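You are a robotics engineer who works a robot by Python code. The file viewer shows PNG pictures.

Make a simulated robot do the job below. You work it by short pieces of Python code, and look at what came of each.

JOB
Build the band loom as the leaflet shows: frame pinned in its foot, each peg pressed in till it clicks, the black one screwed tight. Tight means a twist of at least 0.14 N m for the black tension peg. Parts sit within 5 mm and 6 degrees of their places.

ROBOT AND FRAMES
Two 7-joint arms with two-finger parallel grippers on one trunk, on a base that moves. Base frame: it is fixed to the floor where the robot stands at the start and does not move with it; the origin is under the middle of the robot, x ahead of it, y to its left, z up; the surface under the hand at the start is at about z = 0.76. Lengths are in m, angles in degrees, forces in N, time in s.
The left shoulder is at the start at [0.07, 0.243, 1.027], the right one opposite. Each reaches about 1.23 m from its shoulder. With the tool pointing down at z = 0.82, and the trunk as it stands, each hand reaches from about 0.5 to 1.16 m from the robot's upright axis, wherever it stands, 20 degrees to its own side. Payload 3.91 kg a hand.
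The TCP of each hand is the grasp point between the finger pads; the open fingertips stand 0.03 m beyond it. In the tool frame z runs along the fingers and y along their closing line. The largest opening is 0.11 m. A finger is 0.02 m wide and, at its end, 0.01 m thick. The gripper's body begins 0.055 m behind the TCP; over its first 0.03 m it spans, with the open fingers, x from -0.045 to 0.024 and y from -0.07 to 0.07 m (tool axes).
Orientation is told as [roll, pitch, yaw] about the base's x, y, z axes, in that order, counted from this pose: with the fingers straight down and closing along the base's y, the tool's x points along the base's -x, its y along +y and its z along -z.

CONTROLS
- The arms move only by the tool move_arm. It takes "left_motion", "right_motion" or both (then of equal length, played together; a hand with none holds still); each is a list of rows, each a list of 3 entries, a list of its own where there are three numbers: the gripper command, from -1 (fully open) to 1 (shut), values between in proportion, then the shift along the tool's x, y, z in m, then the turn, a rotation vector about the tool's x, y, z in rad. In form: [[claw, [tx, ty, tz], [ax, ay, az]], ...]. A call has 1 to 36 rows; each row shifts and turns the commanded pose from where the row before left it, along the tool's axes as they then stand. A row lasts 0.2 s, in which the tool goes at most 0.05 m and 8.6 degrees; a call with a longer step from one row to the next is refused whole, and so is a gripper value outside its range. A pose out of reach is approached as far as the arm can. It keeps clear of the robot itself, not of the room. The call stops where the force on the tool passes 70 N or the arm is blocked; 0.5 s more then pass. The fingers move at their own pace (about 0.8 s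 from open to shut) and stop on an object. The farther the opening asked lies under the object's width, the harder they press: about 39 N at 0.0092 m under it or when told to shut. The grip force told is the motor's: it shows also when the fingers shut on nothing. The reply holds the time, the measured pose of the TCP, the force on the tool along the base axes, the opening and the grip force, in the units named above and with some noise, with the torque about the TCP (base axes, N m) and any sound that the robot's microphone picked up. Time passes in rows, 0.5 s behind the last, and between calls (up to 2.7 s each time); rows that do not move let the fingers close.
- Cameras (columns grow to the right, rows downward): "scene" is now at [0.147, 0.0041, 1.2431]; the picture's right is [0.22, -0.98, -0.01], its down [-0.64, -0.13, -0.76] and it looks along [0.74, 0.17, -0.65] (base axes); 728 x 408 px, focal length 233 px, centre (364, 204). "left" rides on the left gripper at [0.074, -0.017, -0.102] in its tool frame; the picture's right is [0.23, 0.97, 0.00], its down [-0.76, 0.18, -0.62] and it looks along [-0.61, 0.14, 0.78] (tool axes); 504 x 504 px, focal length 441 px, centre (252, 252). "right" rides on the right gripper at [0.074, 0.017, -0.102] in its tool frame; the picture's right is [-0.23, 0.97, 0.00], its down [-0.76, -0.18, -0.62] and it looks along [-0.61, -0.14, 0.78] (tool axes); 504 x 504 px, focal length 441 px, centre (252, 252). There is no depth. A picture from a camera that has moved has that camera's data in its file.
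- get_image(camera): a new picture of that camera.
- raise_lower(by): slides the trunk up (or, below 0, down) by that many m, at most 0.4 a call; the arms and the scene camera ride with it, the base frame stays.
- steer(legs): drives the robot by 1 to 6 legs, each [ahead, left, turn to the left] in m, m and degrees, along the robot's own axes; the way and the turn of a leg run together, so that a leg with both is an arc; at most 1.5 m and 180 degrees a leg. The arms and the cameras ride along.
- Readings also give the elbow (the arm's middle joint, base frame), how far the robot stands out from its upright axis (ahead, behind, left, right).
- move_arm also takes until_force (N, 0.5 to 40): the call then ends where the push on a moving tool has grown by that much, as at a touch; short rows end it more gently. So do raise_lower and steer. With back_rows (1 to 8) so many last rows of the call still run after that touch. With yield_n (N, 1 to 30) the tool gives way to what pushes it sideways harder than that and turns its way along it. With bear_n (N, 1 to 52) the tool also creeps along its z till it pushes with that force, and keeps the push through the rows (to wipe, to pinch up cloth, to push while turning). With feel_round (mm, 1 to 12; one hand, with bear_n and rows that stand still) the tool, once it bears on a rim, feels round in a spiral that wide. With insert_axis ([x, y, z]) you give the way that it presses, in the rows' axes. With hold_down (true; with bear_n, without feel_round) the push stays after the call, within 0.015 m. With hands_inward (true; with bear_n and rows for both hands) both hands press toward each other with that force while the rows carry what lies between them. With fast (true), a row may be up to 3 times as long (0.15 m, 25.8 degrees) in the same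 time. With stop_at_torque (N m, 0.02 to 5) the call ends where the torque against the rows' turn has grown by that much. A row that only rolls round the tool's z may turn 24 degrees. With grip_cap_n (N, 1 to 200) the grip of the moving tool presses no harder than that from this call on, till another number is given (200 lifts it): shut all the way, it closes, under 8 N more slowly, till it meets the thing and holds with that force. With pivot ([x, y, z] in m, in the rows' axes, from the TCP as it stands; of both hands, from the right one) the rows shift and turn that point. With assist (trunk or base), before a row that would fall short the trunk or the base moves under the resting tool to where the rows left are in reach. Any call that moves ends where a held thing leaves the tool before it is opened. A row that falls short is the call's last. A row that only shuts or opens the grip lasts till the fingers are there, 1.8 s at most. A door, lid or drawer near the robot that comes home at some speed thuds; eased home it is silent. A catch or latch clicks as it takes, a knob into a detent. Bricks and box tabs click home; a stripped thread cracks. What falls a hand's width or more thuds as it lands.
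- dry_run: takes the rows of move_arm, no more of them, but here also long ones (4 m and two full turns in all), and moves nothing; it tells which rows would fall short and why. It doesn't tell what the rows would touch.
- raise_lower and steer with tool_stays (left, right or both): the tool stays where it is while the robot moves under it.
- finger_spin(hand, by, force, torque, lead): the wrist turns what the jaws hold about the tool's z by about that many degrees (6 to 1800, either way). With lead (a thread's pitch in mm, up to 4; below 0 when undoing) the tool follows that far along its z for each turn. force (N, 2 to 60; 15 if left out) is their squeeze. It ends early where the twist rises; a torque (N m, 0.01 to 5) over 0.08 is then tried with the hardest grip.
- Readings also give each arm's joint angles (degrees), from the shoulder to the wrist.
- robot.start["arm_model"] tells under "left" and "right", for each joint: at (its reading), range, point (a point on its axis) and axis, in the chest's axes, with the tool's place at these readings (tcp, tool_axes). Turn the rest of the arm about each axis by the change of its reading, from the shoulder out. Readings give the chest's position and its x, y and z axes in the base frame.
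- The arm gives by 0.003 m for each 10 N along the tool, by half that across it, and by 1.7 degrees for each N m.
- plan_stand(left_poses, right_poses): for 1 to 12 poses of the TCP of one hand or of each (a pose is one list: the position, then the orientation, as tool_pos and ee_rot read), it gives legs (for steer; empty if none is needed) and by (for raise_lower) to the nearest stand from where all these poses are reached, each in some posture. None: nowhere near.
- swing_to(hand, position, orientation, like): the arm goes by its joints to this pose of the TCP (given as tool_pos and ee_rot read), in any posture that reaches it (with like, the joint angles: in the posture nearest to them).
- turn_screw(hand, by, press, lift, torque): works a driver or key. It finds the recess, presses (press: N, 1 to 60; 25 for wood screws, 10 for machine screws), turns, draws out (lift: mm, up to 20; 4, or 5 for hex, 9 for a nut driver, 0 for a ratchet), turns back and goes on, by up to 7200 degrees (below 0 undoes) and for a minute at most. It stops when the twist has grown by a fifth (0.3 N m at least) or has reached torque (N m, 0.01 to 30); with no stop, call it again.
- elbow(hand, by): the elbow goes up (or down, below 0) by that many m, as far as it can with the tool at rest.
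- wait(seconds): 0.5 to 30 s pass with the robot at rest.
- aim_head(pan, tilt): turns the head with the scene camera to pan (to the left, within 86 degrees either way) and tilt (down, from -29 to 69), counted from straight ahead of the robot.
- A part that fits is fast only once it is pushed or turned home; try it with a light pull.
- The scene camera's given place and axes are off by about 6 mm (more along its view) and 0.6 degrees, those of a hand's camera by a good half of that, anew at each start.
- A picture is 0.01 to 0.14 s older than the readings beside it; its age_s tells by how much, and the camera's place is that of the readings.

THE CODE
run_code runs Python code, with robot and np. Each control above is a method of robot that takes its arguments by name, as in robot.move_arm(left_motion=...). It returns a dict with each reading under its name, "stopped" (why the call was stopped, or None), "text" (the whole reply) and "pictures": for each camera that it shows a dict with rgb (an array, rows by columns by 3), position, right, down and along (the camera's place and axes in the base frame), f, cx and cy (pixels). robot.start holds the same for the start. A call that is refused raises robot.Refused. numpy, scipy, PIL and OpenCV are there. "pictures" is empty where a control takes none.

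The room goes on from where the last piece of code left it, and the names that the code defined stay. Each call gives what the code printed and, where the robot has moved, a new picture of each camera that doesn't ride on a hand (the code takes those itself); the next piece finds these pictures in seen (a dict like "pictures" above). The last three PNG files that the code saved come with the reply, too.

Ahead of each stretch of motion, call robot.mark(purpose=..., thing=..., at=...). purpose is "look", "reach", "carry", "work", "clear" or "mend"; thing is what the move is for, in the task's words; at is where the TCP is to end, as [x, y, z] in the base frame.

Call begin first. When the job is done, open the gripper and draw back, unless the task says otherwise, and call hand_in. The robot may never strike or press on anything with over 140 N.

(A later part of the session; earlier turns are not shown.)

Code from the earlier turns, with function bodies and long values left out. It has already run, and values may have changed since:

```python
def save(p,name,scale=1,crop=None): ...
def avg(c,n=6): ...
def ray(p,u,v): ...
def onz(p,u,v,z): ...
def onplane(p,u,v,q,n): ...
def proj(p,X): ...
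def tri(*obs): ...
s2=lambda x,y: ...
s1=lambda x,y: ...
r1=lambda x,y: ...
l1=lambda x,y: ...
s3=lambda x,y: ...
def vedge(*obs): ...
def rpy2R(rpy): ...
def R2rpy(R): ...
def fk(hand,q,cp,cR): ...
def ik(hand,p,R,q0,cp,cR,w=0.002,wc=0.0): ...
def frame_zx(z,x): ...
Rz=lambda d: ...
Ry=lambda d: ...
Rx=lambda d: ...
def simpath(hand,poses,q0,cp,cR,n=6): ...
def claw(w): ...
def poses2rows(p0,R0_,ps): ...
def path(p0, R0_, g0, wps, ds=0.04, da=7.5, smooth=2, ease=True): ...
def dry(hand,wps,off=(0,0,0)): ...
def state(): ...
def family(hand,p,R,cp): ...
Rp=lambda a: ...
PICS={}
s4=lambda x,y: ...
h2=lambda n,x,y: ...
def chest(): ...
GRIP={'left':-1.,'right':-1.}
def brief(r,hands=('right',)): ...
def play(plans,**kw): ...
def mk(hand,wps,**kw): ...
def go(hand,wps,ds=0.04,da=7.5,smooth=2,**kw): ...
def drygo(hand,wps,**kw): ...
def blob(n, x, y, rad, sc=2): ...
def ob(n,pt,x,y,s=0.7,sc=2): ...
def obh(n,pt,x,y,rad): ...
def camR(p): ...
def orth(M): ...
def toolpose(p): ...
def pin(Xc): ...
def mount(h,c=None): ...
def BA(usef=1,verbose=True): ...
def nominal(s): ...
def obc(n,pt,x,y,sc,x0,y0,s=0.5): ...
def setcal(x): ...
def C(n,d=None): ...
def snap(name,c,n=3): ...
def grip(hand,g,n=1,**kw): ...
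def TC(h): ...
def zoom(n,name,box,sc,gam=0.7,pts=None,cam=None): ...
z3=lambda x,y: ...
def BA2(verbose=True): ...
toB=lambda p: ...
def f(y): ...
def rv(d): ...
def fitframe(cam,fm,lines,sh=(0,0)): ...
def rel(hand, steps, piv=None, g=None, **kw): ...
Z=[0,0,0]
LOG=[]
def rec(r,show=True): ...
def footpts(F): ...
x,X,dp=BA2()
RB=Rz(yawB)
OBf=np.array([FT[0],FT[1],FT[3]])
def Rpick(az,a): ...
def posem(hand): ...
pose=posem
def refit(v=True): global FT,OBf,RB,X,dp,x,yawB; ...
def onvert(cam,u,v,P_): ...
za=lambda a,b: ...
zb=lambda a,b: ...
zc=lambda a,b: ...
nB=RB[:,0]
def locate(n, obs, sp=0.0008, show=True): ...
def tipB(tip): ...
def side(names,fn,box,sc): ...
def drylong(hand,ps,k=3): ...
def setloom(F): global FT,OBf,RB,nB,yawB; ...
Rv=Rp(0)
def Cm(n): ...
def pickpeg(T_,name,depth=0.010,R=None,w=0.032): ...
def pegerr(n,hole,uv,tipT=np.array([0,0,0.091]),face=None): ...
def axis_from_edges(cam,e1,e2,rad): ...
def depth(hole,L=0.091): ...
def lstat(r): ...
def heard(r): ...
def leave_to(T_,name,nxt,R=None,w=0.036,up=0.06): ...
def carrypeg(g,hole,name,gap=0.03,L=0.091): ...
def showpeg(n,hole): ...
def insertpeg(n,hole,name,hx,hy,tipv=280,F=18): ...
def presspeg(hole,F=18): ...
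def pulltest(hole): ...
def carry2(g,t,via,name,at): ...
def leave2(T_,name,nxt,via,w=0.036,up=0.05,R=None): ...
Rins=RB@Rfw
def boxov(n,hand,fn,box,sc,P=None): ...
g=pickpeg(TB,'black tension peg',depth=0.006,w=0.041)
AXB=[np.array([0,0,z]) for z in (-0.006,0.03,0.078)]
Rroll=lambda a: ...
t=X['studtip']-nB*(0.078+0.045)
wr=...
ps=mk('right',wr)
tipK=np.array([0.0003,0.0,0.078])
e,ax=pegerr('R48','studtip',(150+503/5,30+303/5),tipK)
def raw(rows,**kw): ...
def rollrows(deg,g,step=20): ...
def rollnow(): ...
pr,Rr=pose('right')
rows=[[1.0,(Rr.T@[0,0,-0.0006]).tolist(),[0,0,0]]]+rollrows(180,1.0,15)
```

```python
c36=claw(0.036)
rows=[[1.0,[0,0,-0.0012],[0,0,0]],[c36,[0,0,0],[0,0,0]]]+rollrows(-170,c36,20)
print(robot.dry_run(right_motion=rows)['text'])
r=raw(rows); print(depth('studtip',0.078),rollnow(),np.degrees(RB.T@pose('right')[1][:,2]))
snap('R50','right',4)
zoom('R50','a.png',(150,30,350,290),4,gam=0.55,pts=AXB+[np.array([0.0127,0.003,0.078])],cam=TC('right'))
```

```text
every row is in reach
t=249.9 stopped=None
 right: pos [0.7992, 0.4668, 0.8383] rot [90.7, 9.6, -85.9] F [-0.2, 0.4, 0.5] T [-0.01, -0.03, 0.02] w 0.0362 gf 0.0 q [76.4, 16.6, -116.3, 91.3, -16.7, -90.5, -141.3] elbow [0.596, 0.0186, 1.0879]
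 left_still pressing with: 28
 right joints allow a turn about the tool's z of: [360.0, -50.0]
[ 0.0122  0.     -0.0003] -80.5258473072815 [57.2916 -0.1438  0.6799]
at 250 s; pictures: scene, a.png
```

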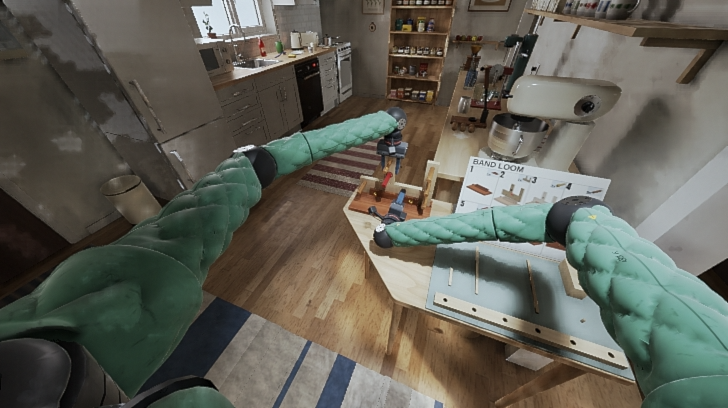

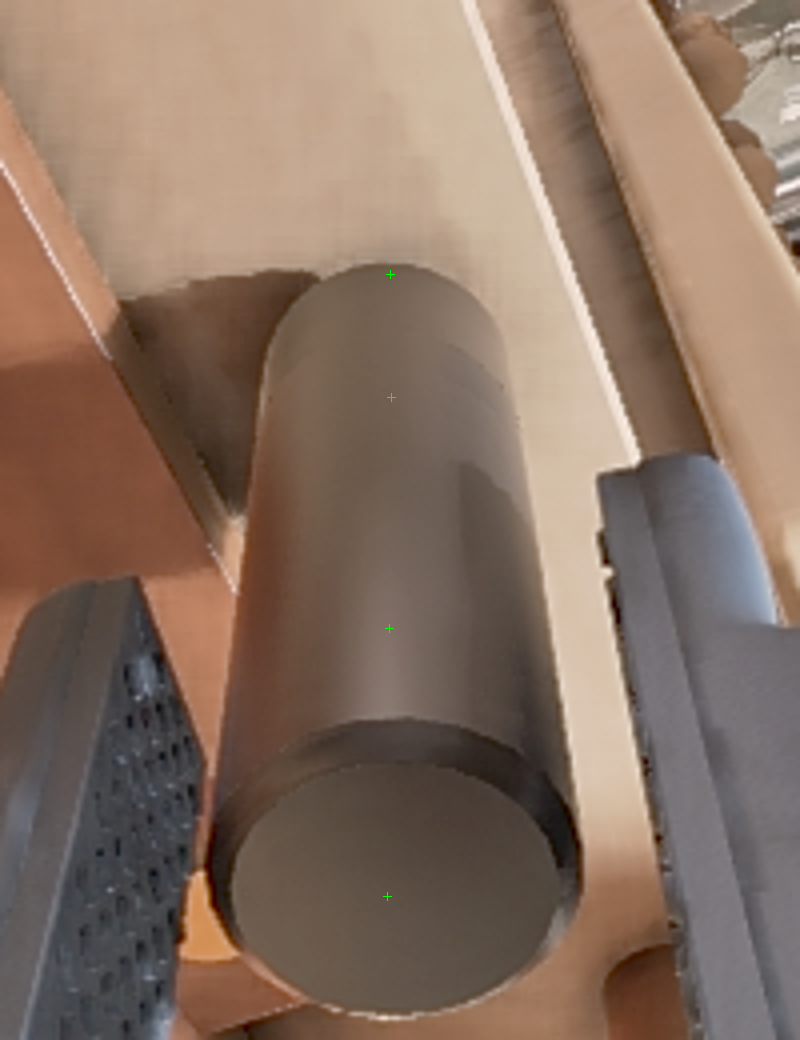

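```python
r=rec(robot.finger_spin(hand='right',by=120,force=15,torque=0.2,lead=1.25),False); brief(r); print(depth('studtip',0.078),rollnow())
snap('L33','left',4); side(['L32','L33'],'b.png',(30,0,190,100),4.5)
```

```text
t=255.7 stopped=None
 right: pos [0.8001, 0.4655, 0.8398] rot [-90.4, 49.9, 94.0] F [-0.9, -0.3, -1.1] T [0.01, -0.02, 0.02] w 0.0394 gf 0.2 q [43.8, 18.9, -71.7, 91.3, -43.6, -72.6, -50.4] elbow [0.4635, -0.0318, 0.86]
 left_mean force: [2.92, 0.72, 27.36]
 left_still pressing with: 28
 right_mean force: [0.36, 0.26, -0.64]
 fingers rolled: 120.0
 strokes: 2
[ 0.0141 -0.0004  0.    ] 39.912942520833695
at 256 s; pictures: scene, b.png
```

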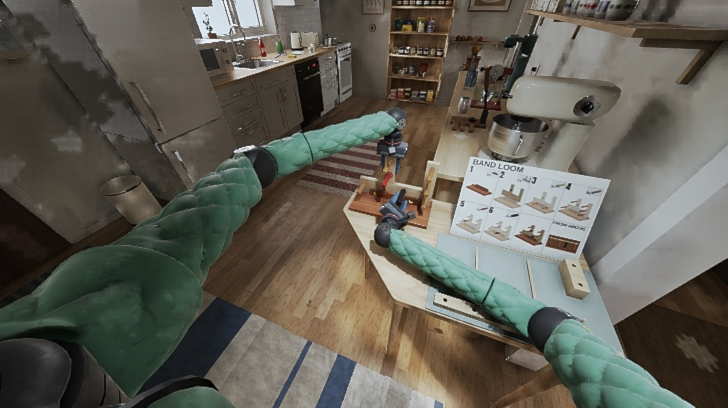

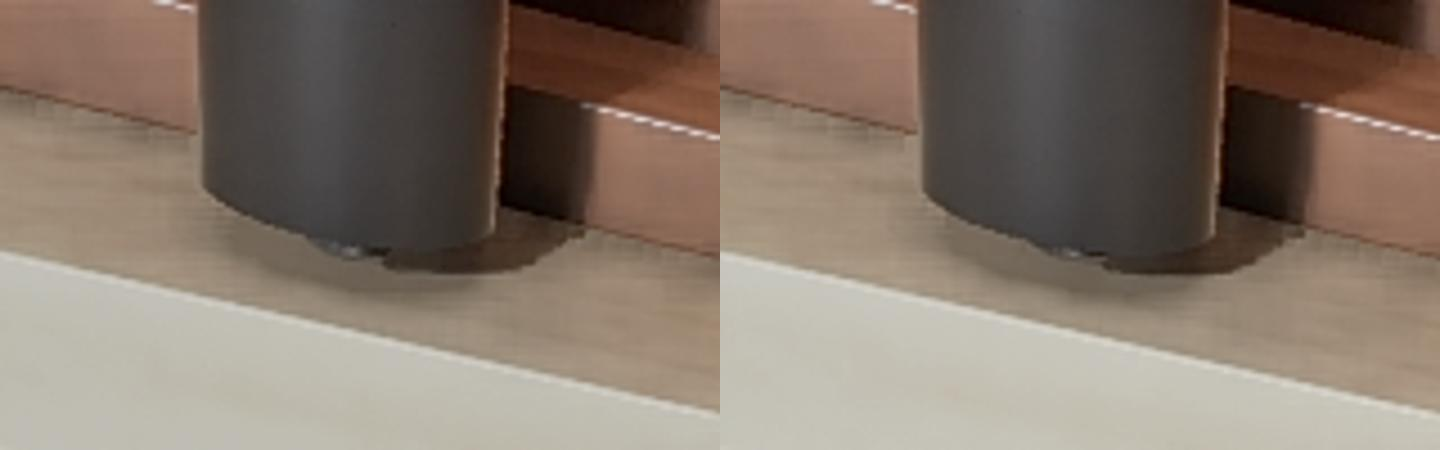

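```python
print(state()['text'][-420:])
save(snap('S6','scene',6),'a.png',5,(380,220,640,400))
robot.mark(purpose='work',thing='black tension peg',at=(X['stud']-nB*0.078).tolist())
r=rec(robot.elbow(hand='right',by=0.16),False); brief(r); print(depth('studtip',0.078),rollnow())
c38=claw(0.037)
r=raw(rollrows(-90-rollnow(),c38,20)); print(depth('studtip',0.078),rollnow(),np.degrees(RB.T@pose('right')[1][:,2]))
snap('R51','right',4)
zoom('R51','b.png',(150,30,350,290),4,gam=0.55,pts=AXB+[np.array([0.0127,0.003,0.078])],cam=TC('right'))
```

```text
int angles: [43.8, 18.9, -71.7, 91.3, -43.6, -72.6, -50.4]
right_elbow: [0.4635, -0.0318, 0.86]
trunk travel left (down, up): [-0.674, 0.266]
robot x, y, heading: [-0.0469, 0.2536, 11.8]
stands out: [1.023, 0.27, 0.504, 0.472]
chest position: [-0.0364, 0.2568, 1.2339]
chest axes: [[0.9782, 0.2077, -0.008], [-0.2077, 0.9782, -0.0001], [0.0078, 0.0018, 1.0]]
head pan, tilt: [12.5, 40.4]
fingers rolled: 120.0
strokes: 2
t=257.4 stopped=None
 right: pos [0.7993, 0.466, 0.8379] rot [-90.7, 50.1, 93.8] F [-0.4, -1.1, -0.2] T [0.0, 0.0, 0.0] w 0.0394 gf 0.0 q [67.9, 19.7, -104.3, 91.4, -24.8, -86.7, -29.8] elbow [0.571, -0.0135, 1.0236]
 left_still pressing with: 28
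[ 0.0133 -0.0002 -0.001 ] 39.89372073502355
t=259.3 stopped=None
 right: pos [0.8001, 0.4674, 0.84] rot [90.7, -0.4, -85.7] F [0.0, 0.8, -0.2] T [0.01, -0.07, 0.02] w 0.0362 gf 0.2 q [84.6, 11.7, -127.9, 91.3, -7.6, -92.2, -141.7] elbow [0.6098, 0.063, 1.1579]
 left_still pressing with: 28
 right joints allow a turn about the tool's z of: [360.0, -40.0]
[0.0135 0.0014 0.0004] -90.46606966637827 [57.292   0.1602  0.639 ]
at 259 s; pictures: scene, a.png, b.png
```

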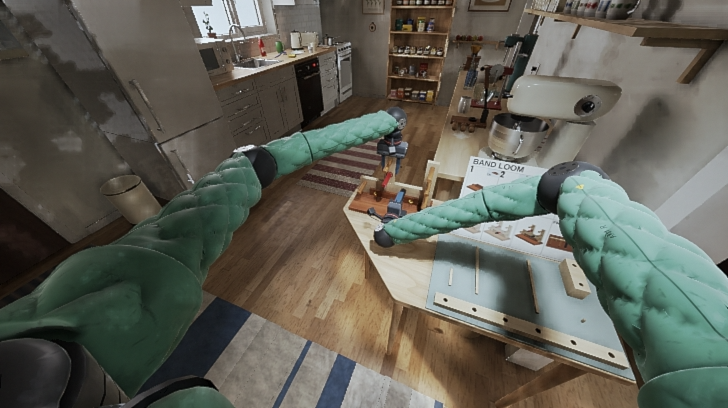

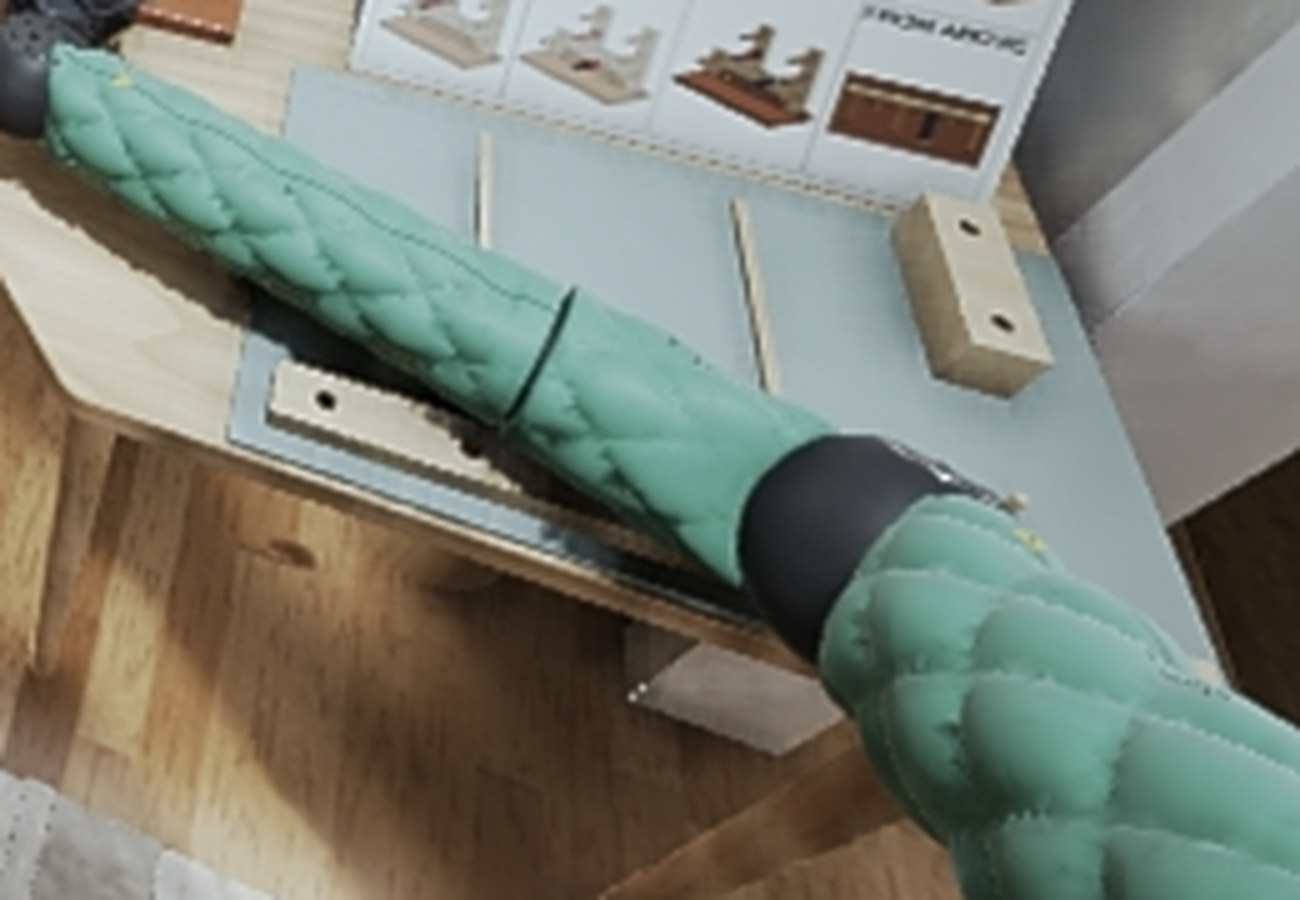

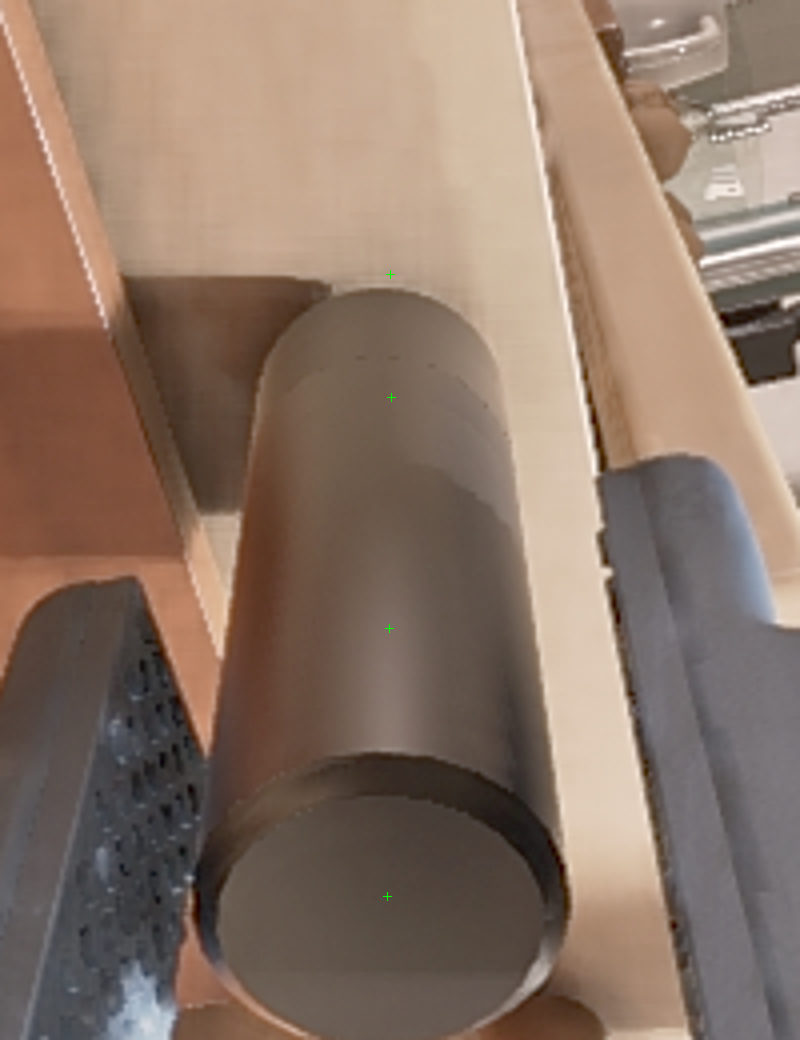

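```python
def gap_px():
    p=avg('left',3); im=p['rgb'].astype(float); col=im[35:70,118:126].mean(1); s=col[:,0]-col[:,2]
    # first row where the grey peg gives way to wood
    thr=(s[:8].mean()+s[-6:].mean())/2; i=np.argmax(s>thr); return 35+i-1+(thr-s[i-1])/(s[i]-s[i-1])
def stroke(deg=140,cap=9,step=20,tq=0.09):
    d=depth('studtip',0.078); pr,Rr=pose('right'); corr=Rr.T@RB@(np.array([0,-0.0003,-0.0007])-d*[0,1,1])
    if np.linalg.norm(corr)<0.0007: corr*=0
    rows=([[claw(0.032),corr.tolist(),[0,0,0]]] if corr.any() else [])+[[1.0,[0,0,0],[0,0,0]]]+rollrows(deg,1.0,step)
    r=robot.move_arm(right_motion=rows,grip_cap_n=cap,stop_at_torque=tq); rec(r,False); GRIP['right']=1.0
    print('fwd',r['stopped'],r.get('heard'),'F',r['right_force'],'T',r['right_wrist_torque'],'gf',r['right_finger_force'],'w',r['right_gripper_width'],'elbow',r['right_elbow'],'roll',round(rollnow()),'d',depth('studtip',0.078),'px',round(gap_px(),2))
    return r
def back(to=-90):
    rows=[[c36,[0,0,0],[0,0,0]]]+rollrows(to-rollnow(),c36,23)
    r=robot.move_arm(right_motion=rows); rec(r,False); GRIP['right']=c36
    print('back',r['stopped'],r.get('heard'),'elbow',r['right_elbow'],'roll',round(rollnow()),'d',depth('studtip',0.078),'px',round(gap_px(),2)); return r
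print(gap_px())
for i in range(2):
    r=stroke()
    if r['stopped']: break
    r=back()
    if r['right_elbow'][2]<1.13: break
snap('L34','left',4); side(['L33','L34'],'b.png',(30,0,190,100),4.5)
```

```text
60.43075980392157
fwd None None F [1.7, 5.1, 0.6] T [0.0, 0.0, 0.13] gf 10.4 w 0.0249 elbow [0.5308, -0.0332, 0.9442] roll 50 d [ 0.0141  0.0007 -0.0009] px 61.17
back None None elbow [0.6096, 0.0548, 1.1503] roll -90 d [ 0.0127 -0.0015 -0.0001] px 61.24
fwd None None F [0.7, 0.8, 1.8] T [-0.06, 0.02, 0.05] gf 6.0 w 0.0255 elbow [0.5255, -0.0319, 0.9414] roll 50 d [ 0.0138  0.0001 -0.0005] px 62.09
back None None elbow [0.6081, 0.0569, 1.1448] roll -90 d [ 0.0137 -0.0001 -0.0019] px 62.3
at 271 s; pictures: scene, b.png
```

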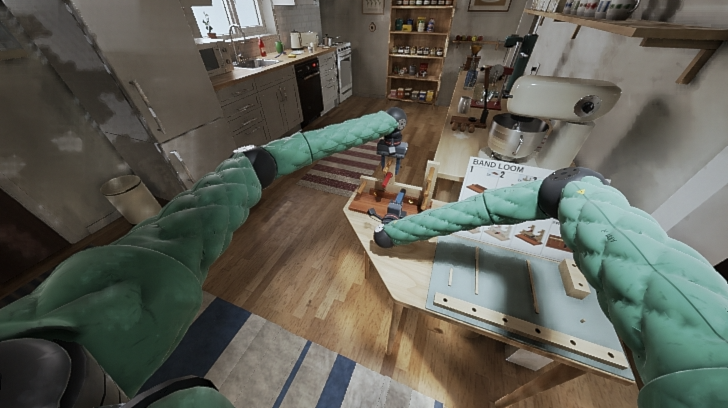

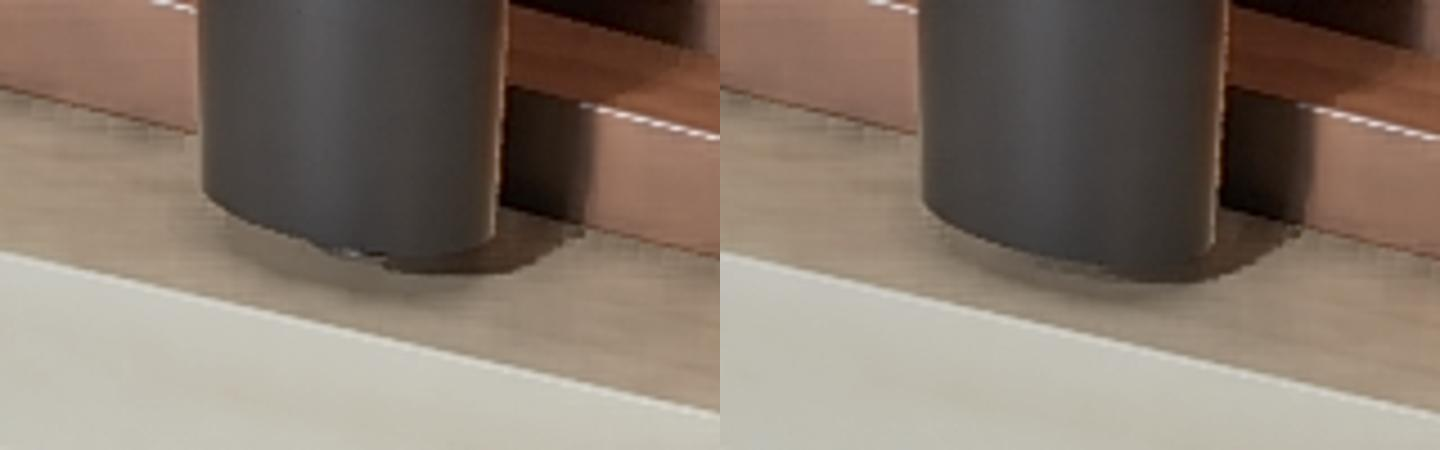

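```python
for i in range(6):
    r=stroke(cap=10)
    if r['stopped'] or r['right_wrist_torque'][0]<-0.09: break
    r=back()
    if r['right_elbow'][2]<1.115: break
snap('L35','left',4); side(['L34','L35'],'b.png',(30,0,190,100),4.5)
```

```text
fwd None None F [3.3, 0.3, 0.7] T [-0.02, 0.05, 0.03] gf 10.8 w 0.0247 elbow [0.5288, -0.0342, 0.943] roll 50 d [0.0145 0.0005 0.0008] px 62.76
back None None elbow [0.6102, 0.0562, 1.149] roll -90 d [ 0.0132 -0.0011 -0.0009] px 63.22
fwd None None F [0.9, 0.1, 0.1] T [0.0, -0.08, -0.02] gf 7.5 w 0.0254 elbow [0.5267, -0.0298, 0.9403] roll 50 d [ 0.0143 -0.0002  0.0002] px 63.08
back None None elbow [0.6095, 0.0545, 1.1438] roll -90 d [ 0.0135 -0.0004 -0.0002] px 63.07
fwd None None F [0.7, -2.2, 0.3] T [-0.05, -0.1, -0.08] gf 11.2 w 0.0245 elbow [0.5249, -0.0331, 0.9388] roll 50 d [ 0.0133 -0.0002  0.0001] px 63.77
back None None elbow [0.6068, 0.0512, 1.1453] roll -90 d [ 0.0131 -0.0001 -0.0005] px 63.86
fwd None None F [0.9, -1.6, 1.5] T [-0.04, 0.07, -0.05] gf 7.1 w 0.0259 elbow [0.5212, -0.0325, 0.9392] roll 50 d [ 0.0147 -0.0015 -0.0004] px 64.43
back None None elbow [0.6049, 0.0519, 1.1455] roll -91 d [ 0.0151 -0.0013 -0.0011] px 64.4
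fwd None None F [-0.4, -5.9, 1.6] T [-0.03, 0.01, 0.08] gf 10.5 w 0.0249 elbow [0.5251, -0.0352, 0.9365] roll 50 d [ 0.0135 -0.0012  0.001 ] px 64.82
back None None elbow [0.6095, 0.0513, 1.1412] roll -90 d [0.0139 0.0022 0.0002] px 64.83
fwd None None F [0.2, 4.1, -0.1] T [-0.01, -0.06, 0.11] gf 7.2 w 0.0255 elbow [0.5213, -0.0319, 0.9358] roll 50 d [ 0.0143  0.0003 -0.0003] px 65.36
back None None elbow [0.6045, 0.0493, 1.1368] roll -91 d [ 0.0131 -0.0015 -0.0013] px 65.36
at 304 s; pictures: scene, b.png
```

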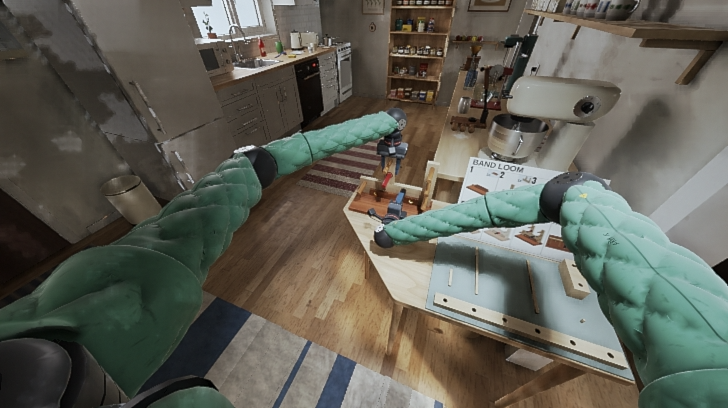

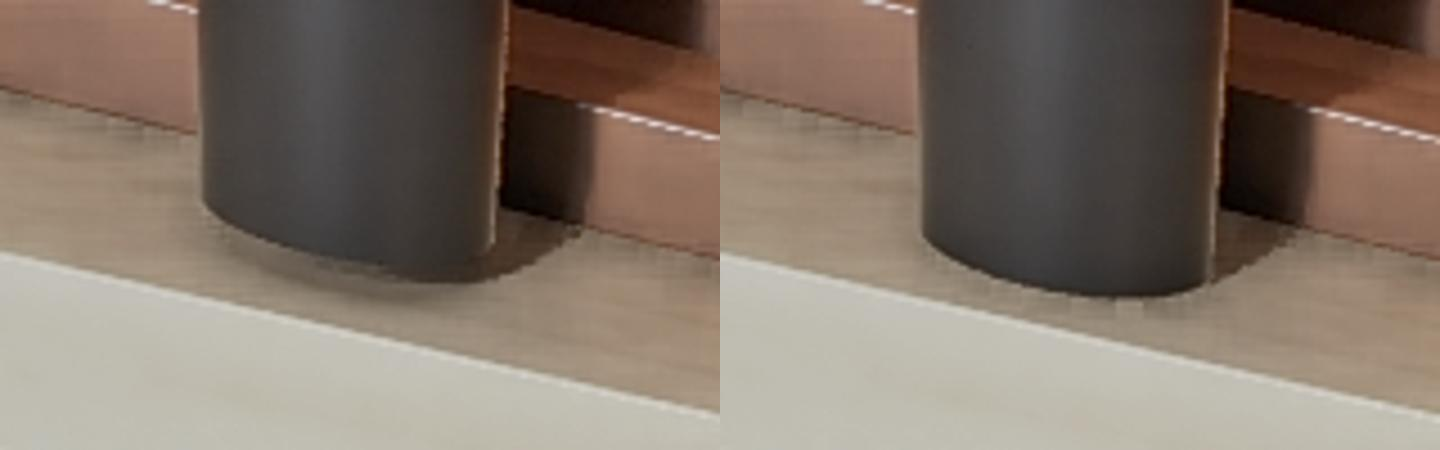

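```python
r=rec(robot.finger_spin(hand='right',by=90,force=15,torque=0.22,lead=1.25),False); brief(r); print(depth('studtip',0.078),rollnow(),gap_px())
snap('L36','left',4); side(['L35','L36'],'b.png',(30,0,190,100),4.5)
```

```text
t=314.0 stopped=the twist at the wrist rose to the torque asked for
 right: pos [0.8007, 0.4654, 0.8387] rot [90.1, 21.9, -85.7] F [0.4, 0.1, -0.4] T [-0.02, 0.01, 0.0] w 0.039 gf 0.0 q [76.4, 16.8, -116.2, 91.4, -16.5, -89.8, -129.0] elbow [0.5975, 0.0166, 1.0906]
 left_mean force: [2.86, 0.49, 27.4]
 left_still pressing with: 28
 right_mean force: [0.09, 0.05, -0.43]
 fingers rolled: 60.0
 strokes: 2
[ 0.0134 -0.0008 -0.0005] -68.0972260691042 65.64814814814815
at 314 s; pictures: scene, b.png
```

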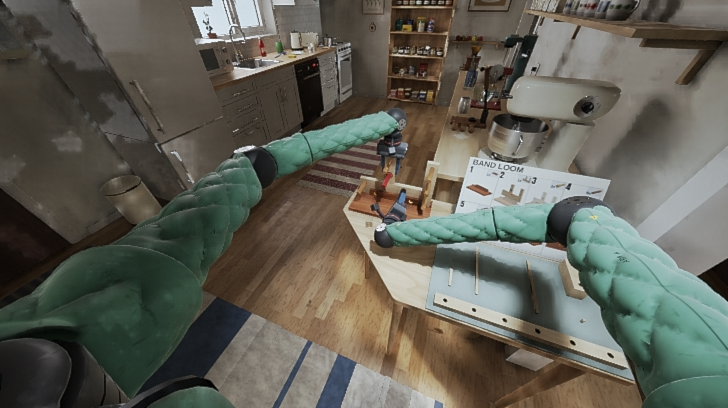

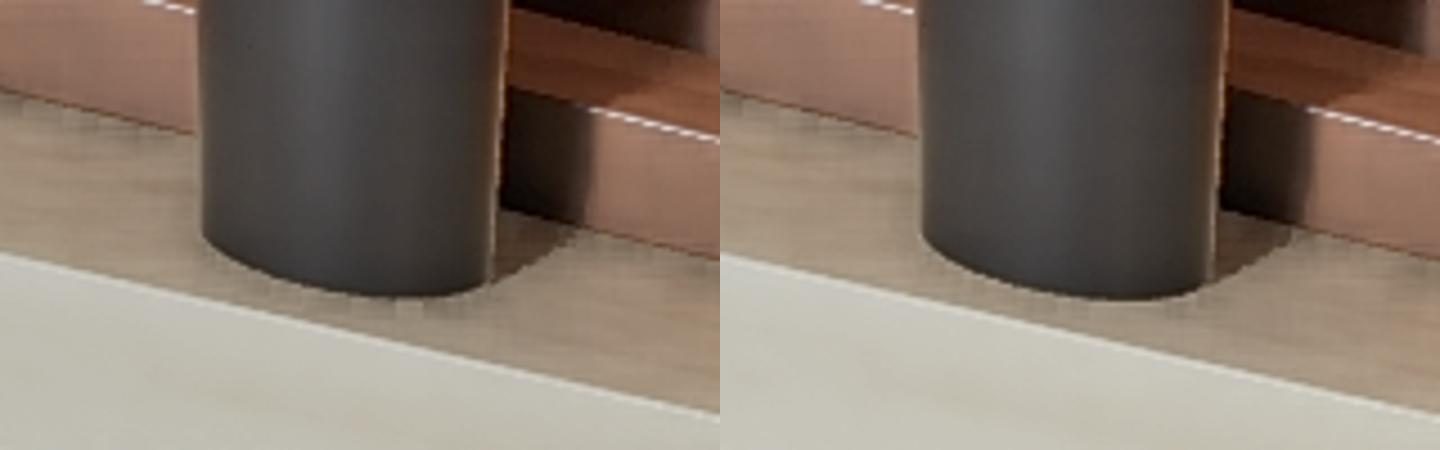

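```python
r=raw([[1.0,[0,0,0],[0,0,0]]]+rollrows(2,1.0,0.7)+[[1.0,[0,0,0],[0,0,0]]]*2,grip_cap_n=200); print(RB.T@r['right_wrist_torque'],RB.T@r['right_force'],rollnow())
```

```text
t=316.2 stopped=None
 right: pos [0.8012, 0.4658, 0.8388] rot [89.9, 23.3, -85.7] F [3.0, 2.7, -3.0] T [-0.22, 0.02, -0.05] w 0.0241 gf 39.0 q [76.2, 16.9, -115.7, 91.5, -16.7, -89.6, -128.0] elbow [0.5945, 0.0147, 1.0884]
 left_mean force: [2.84, 0.2, 27.41]
 left_still pressing with: 28
 right_mean force: [1.0, 0.2, -0.26]
 right joints allow a turn about the tool's z of: [350.0, -70.0]
[-0.218  0.036 -0.05 ] [ 3.1888  2.4742 -3.    ] -66.67107882919545
at 316 s; pictures: scene
```

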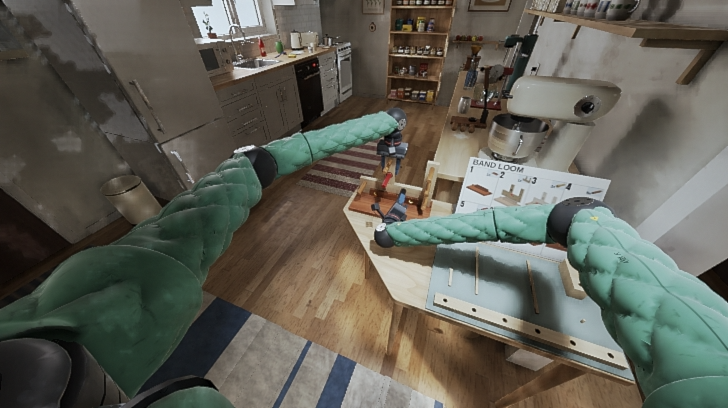

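```python
end_r=np.array([0.60,0.44,1.02])
robot.mark(purpose='clear',thing='black tension peg',at=end_r.tolist())
grip('right',claw(0.042))
pr,Rr=pose('right')
wr=[(pr-nB*0.06,Rr,claw(0.042),1.3),(pr-nB*0.10+[0,0,0.04],Rp(85)@Rz(-45),claw(0.07)),(end_r,Rp(80),-1)]
if drygo('right',wr):
    go('right',wr)
    robot.mark(purpose='clear',thing='frame',at=[0.80,0.66,1.13])
    rel('left',[([0,0,0.004],Z,2),(Z,Z,1)])
    save(snap('R52','right',4),'a.png',2)
```

```text
t=317.4 stopped=None
 right: pos [0.8002, 0.466, 0.8399] rot [89.9, 23.3, -85.7] F [-0.4, 0.8, 0.4] T [-0.01, -0.01, 0.02] w 0.0421 gf 0.0 q [76.2, 16.9, -115.7, 91.5, -16.6, -89.6, -128.1] elbow [0.5936, 0.018, 1.088]
 left_mean force: [3.48, 0.75, 26.77]
 left_still pressing with: 28
 right_mean force: [0.71, 0.21, -1.4]
 right joints allow a turn about the tool's z of: [350.0, -70.0]
13 every row is in reach
t=321.0 stopped=None
 right: pos [0.5988, 0.4388, 1.0188] rot [-3.4, 80.3, -179.7] F [0.1, 1.0, -0.1] T [-0.02, 0.02, -0.02] w 0.1096 gf 0.1 q [65.2, 23.4, -89.1, 125.4, -15.8, -109.4, -92.1] elbow [0.5622, -0.0485, 1.0189]
 left_still pressing with: 28
 right joints allow a turn about the tool's z of: [220.0, -150.0]
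t=321.7 stopped=None
 left: pos [0.8831, 0.5408, 0.9425] rot [0.0, -0.6, 4.2] F [5.4, -0.4, 20.9] T [0.16, -0.31, 0.32] w 0.0452 gf 38.9 q [77.1, 21.9, -77.4, 67.9, 75.3, -91.7, 36.7] elbow [0.4305, 0.7754, 1.1247]
 left joints allow a turn about the tool's z of: [200.0, -140.0]
at 322 s; pictures: scene, a.png
```

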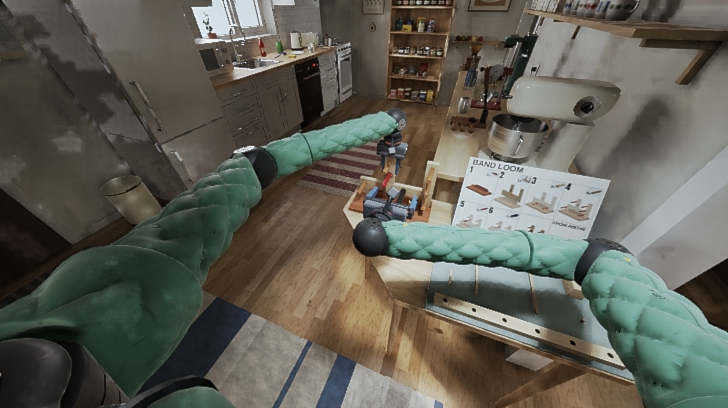

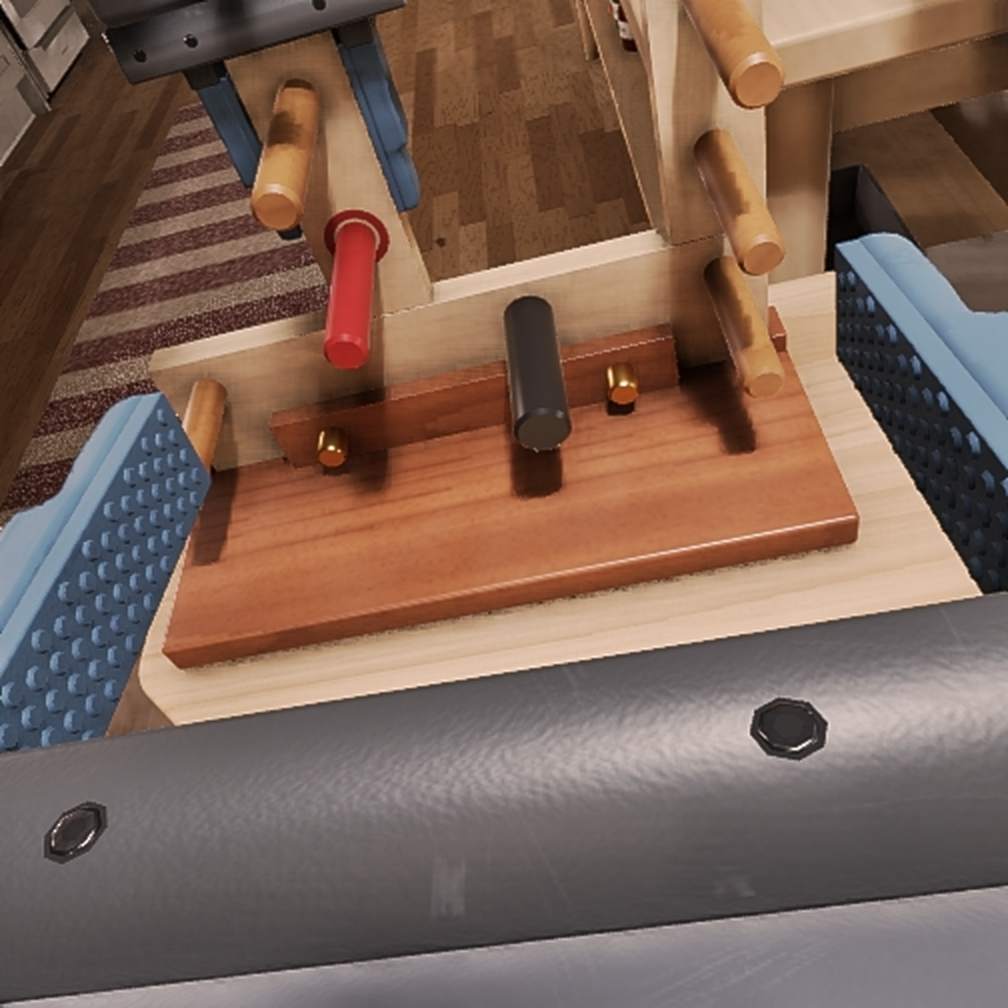

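```python
r=rel('left',[([0.0012,0,0.008],Z,3),(Z,Z,1)])
if r['left_force'][2]>8: r=rel('left',[([0,0,r['left_force'][2]*0.0004],Z,2)])
grip('left',claw(0.075))
pl,Rl=pose('left')
wl=[(pl+[0,0,0.11],Rl,claw(0.075),1.3),([0.77,0.62,1.15],Rl,-1)]
if drygo('left',wl):
    go('left',wl)
snap('R53','right',6); snap('L37','left',6)
ends=[X[k]-nB*0.085 for k in ['FtopM','Fred','FtopR','FmidR','FlowR','FlowL','stud']]+[X[k]-nB*0.018 for k in ['fhL','fhR']]
zoom('R53','a.png',(50,0,450,350),3,gam=0.85,pts=ends,cam=Cm('R53')); zoom('L37','b.png',(0,0,504,330),2.6,gam=0.85,pts=ends,cam=Cm('L37'))
print([(r['time'],r['heard']) for r in LOG if 'heard' in r])
```

```text
t=322.6 stopped=None
 left: pos [0.8832, 0.5418, 0.9424] rot [0.0, -0.3, 4.2] F [-0.5, 0.1, 2.5] T [-0.3, -0.12, -0.03] w 0.0452 gf 38.8 q [77.1, 21.8, -77.2, 67.7, 75.5, -92.1, 36.5] elbow [0.4324, 0.7736, 1.1261]
 left joints allow a turn about the tool's z of: [200.0, -140.0]
t=323.4 stopped=None
 left: pos [0.8817, 0.5402, 0.9415] rot [0.0, -0.2, 3.8] F [0.7, -0.3, -0.1] T [-0.01, 0.0, -0.01] w 0.075 gf 0.1 q [77.1, 21.9, -77.3, 67.9, 75.5, -92.1, 36.1] elbow [0.4309, 0.7759, 1.1242]
 left_mean force: [0.23, 0.01, 0.68]
 right_mean force: [-0.1, 0.04, -0.18]
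 left joints allow a turn about the tool's z of: [200.0, -140.0]
10 every row is in reach
t=325.9 stopped=None
 left: pos [0.7714, 0.6198, 1.1499] rot [-0.3, -0.1, 3.7] F [0.6, 0.1, -0.4] T [0.03, 0.0, 0.01] w 0.1098 gf 0.1 q [88.0, 36.7, -74.8, 87.6, 87.5, -103.4, 42.0] elbow [0.3574, 0.887, 1.2256]
 left joints allow a turn about the tool's z of: [210.0, -130.0]
[(130.9, 'snap'), (150.1, 'snap'), (167.0, 'snap'), (184.4, 'snap'), (205.2, 'snap'), (224.6, 'snap')]
at 326 s; pictures: scene, a.png, b.png
```

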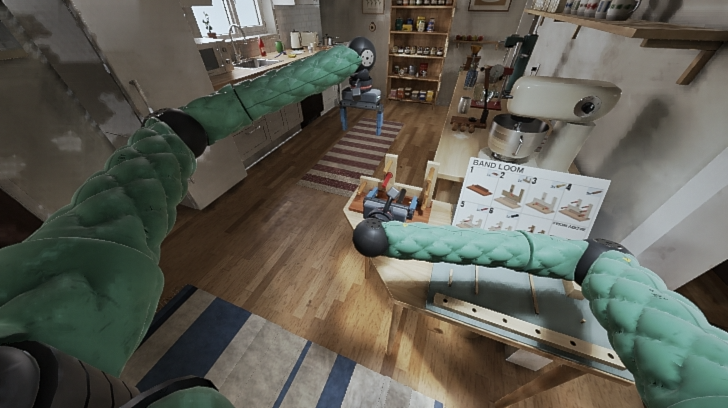

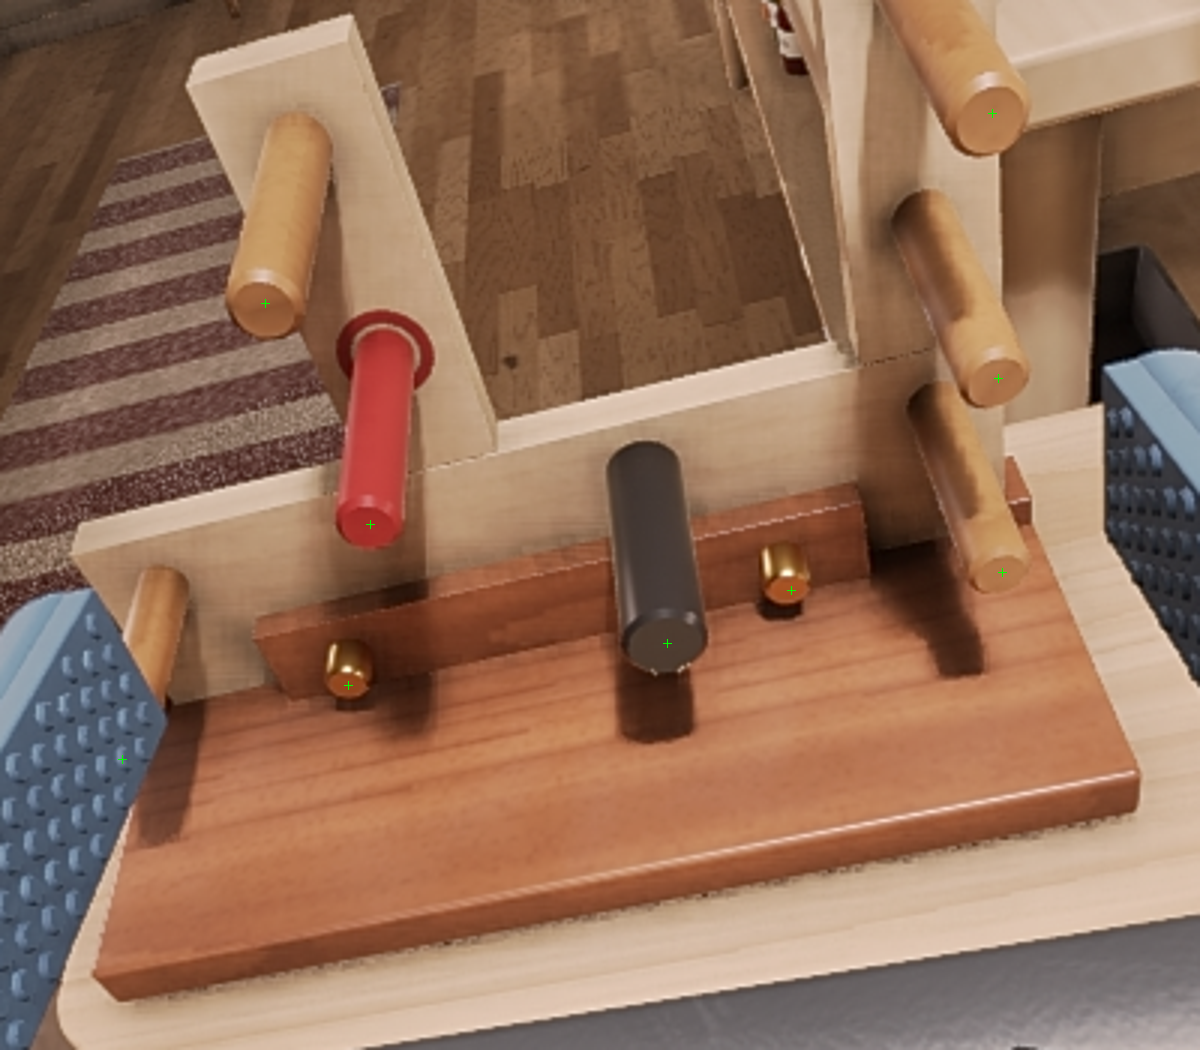

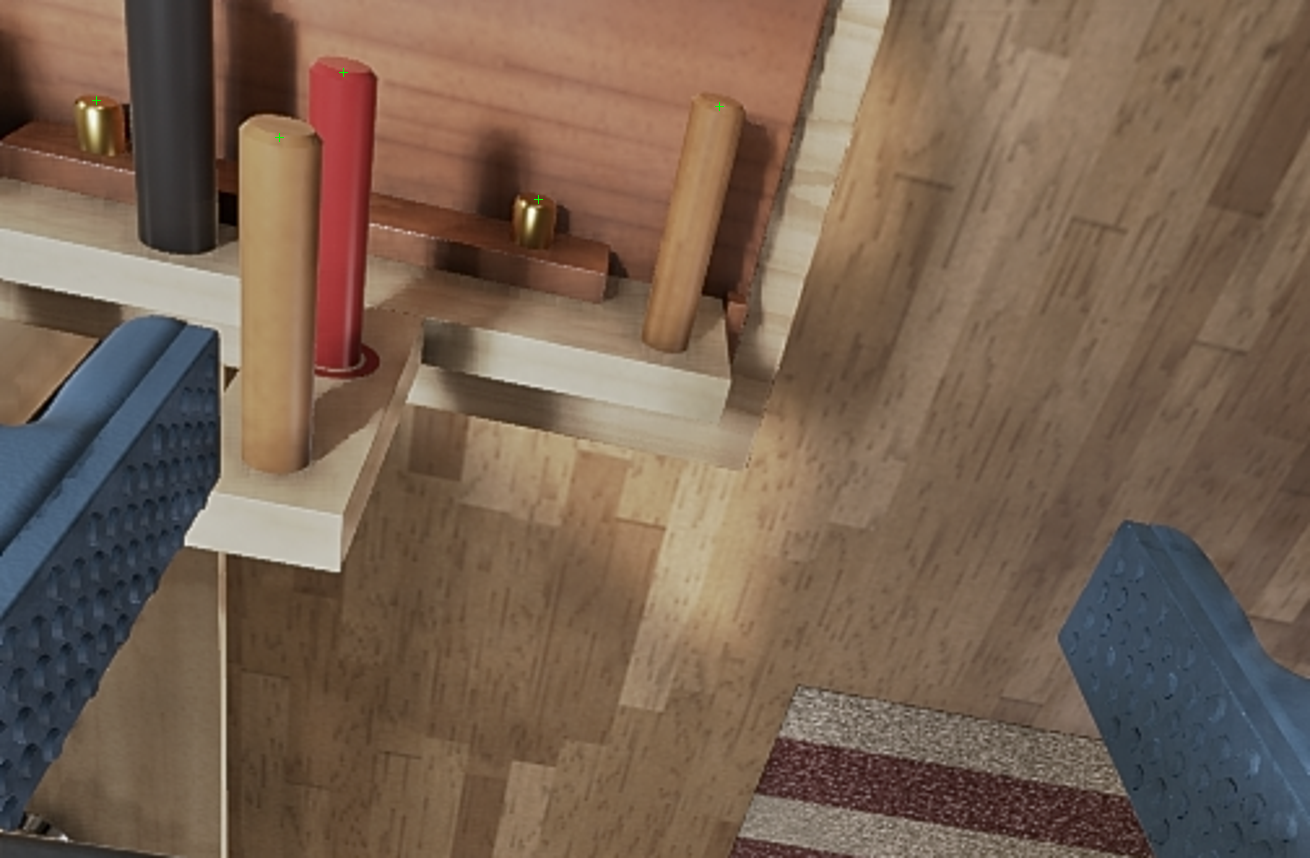

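Request:
hand_in()

```text
Handed in.
```

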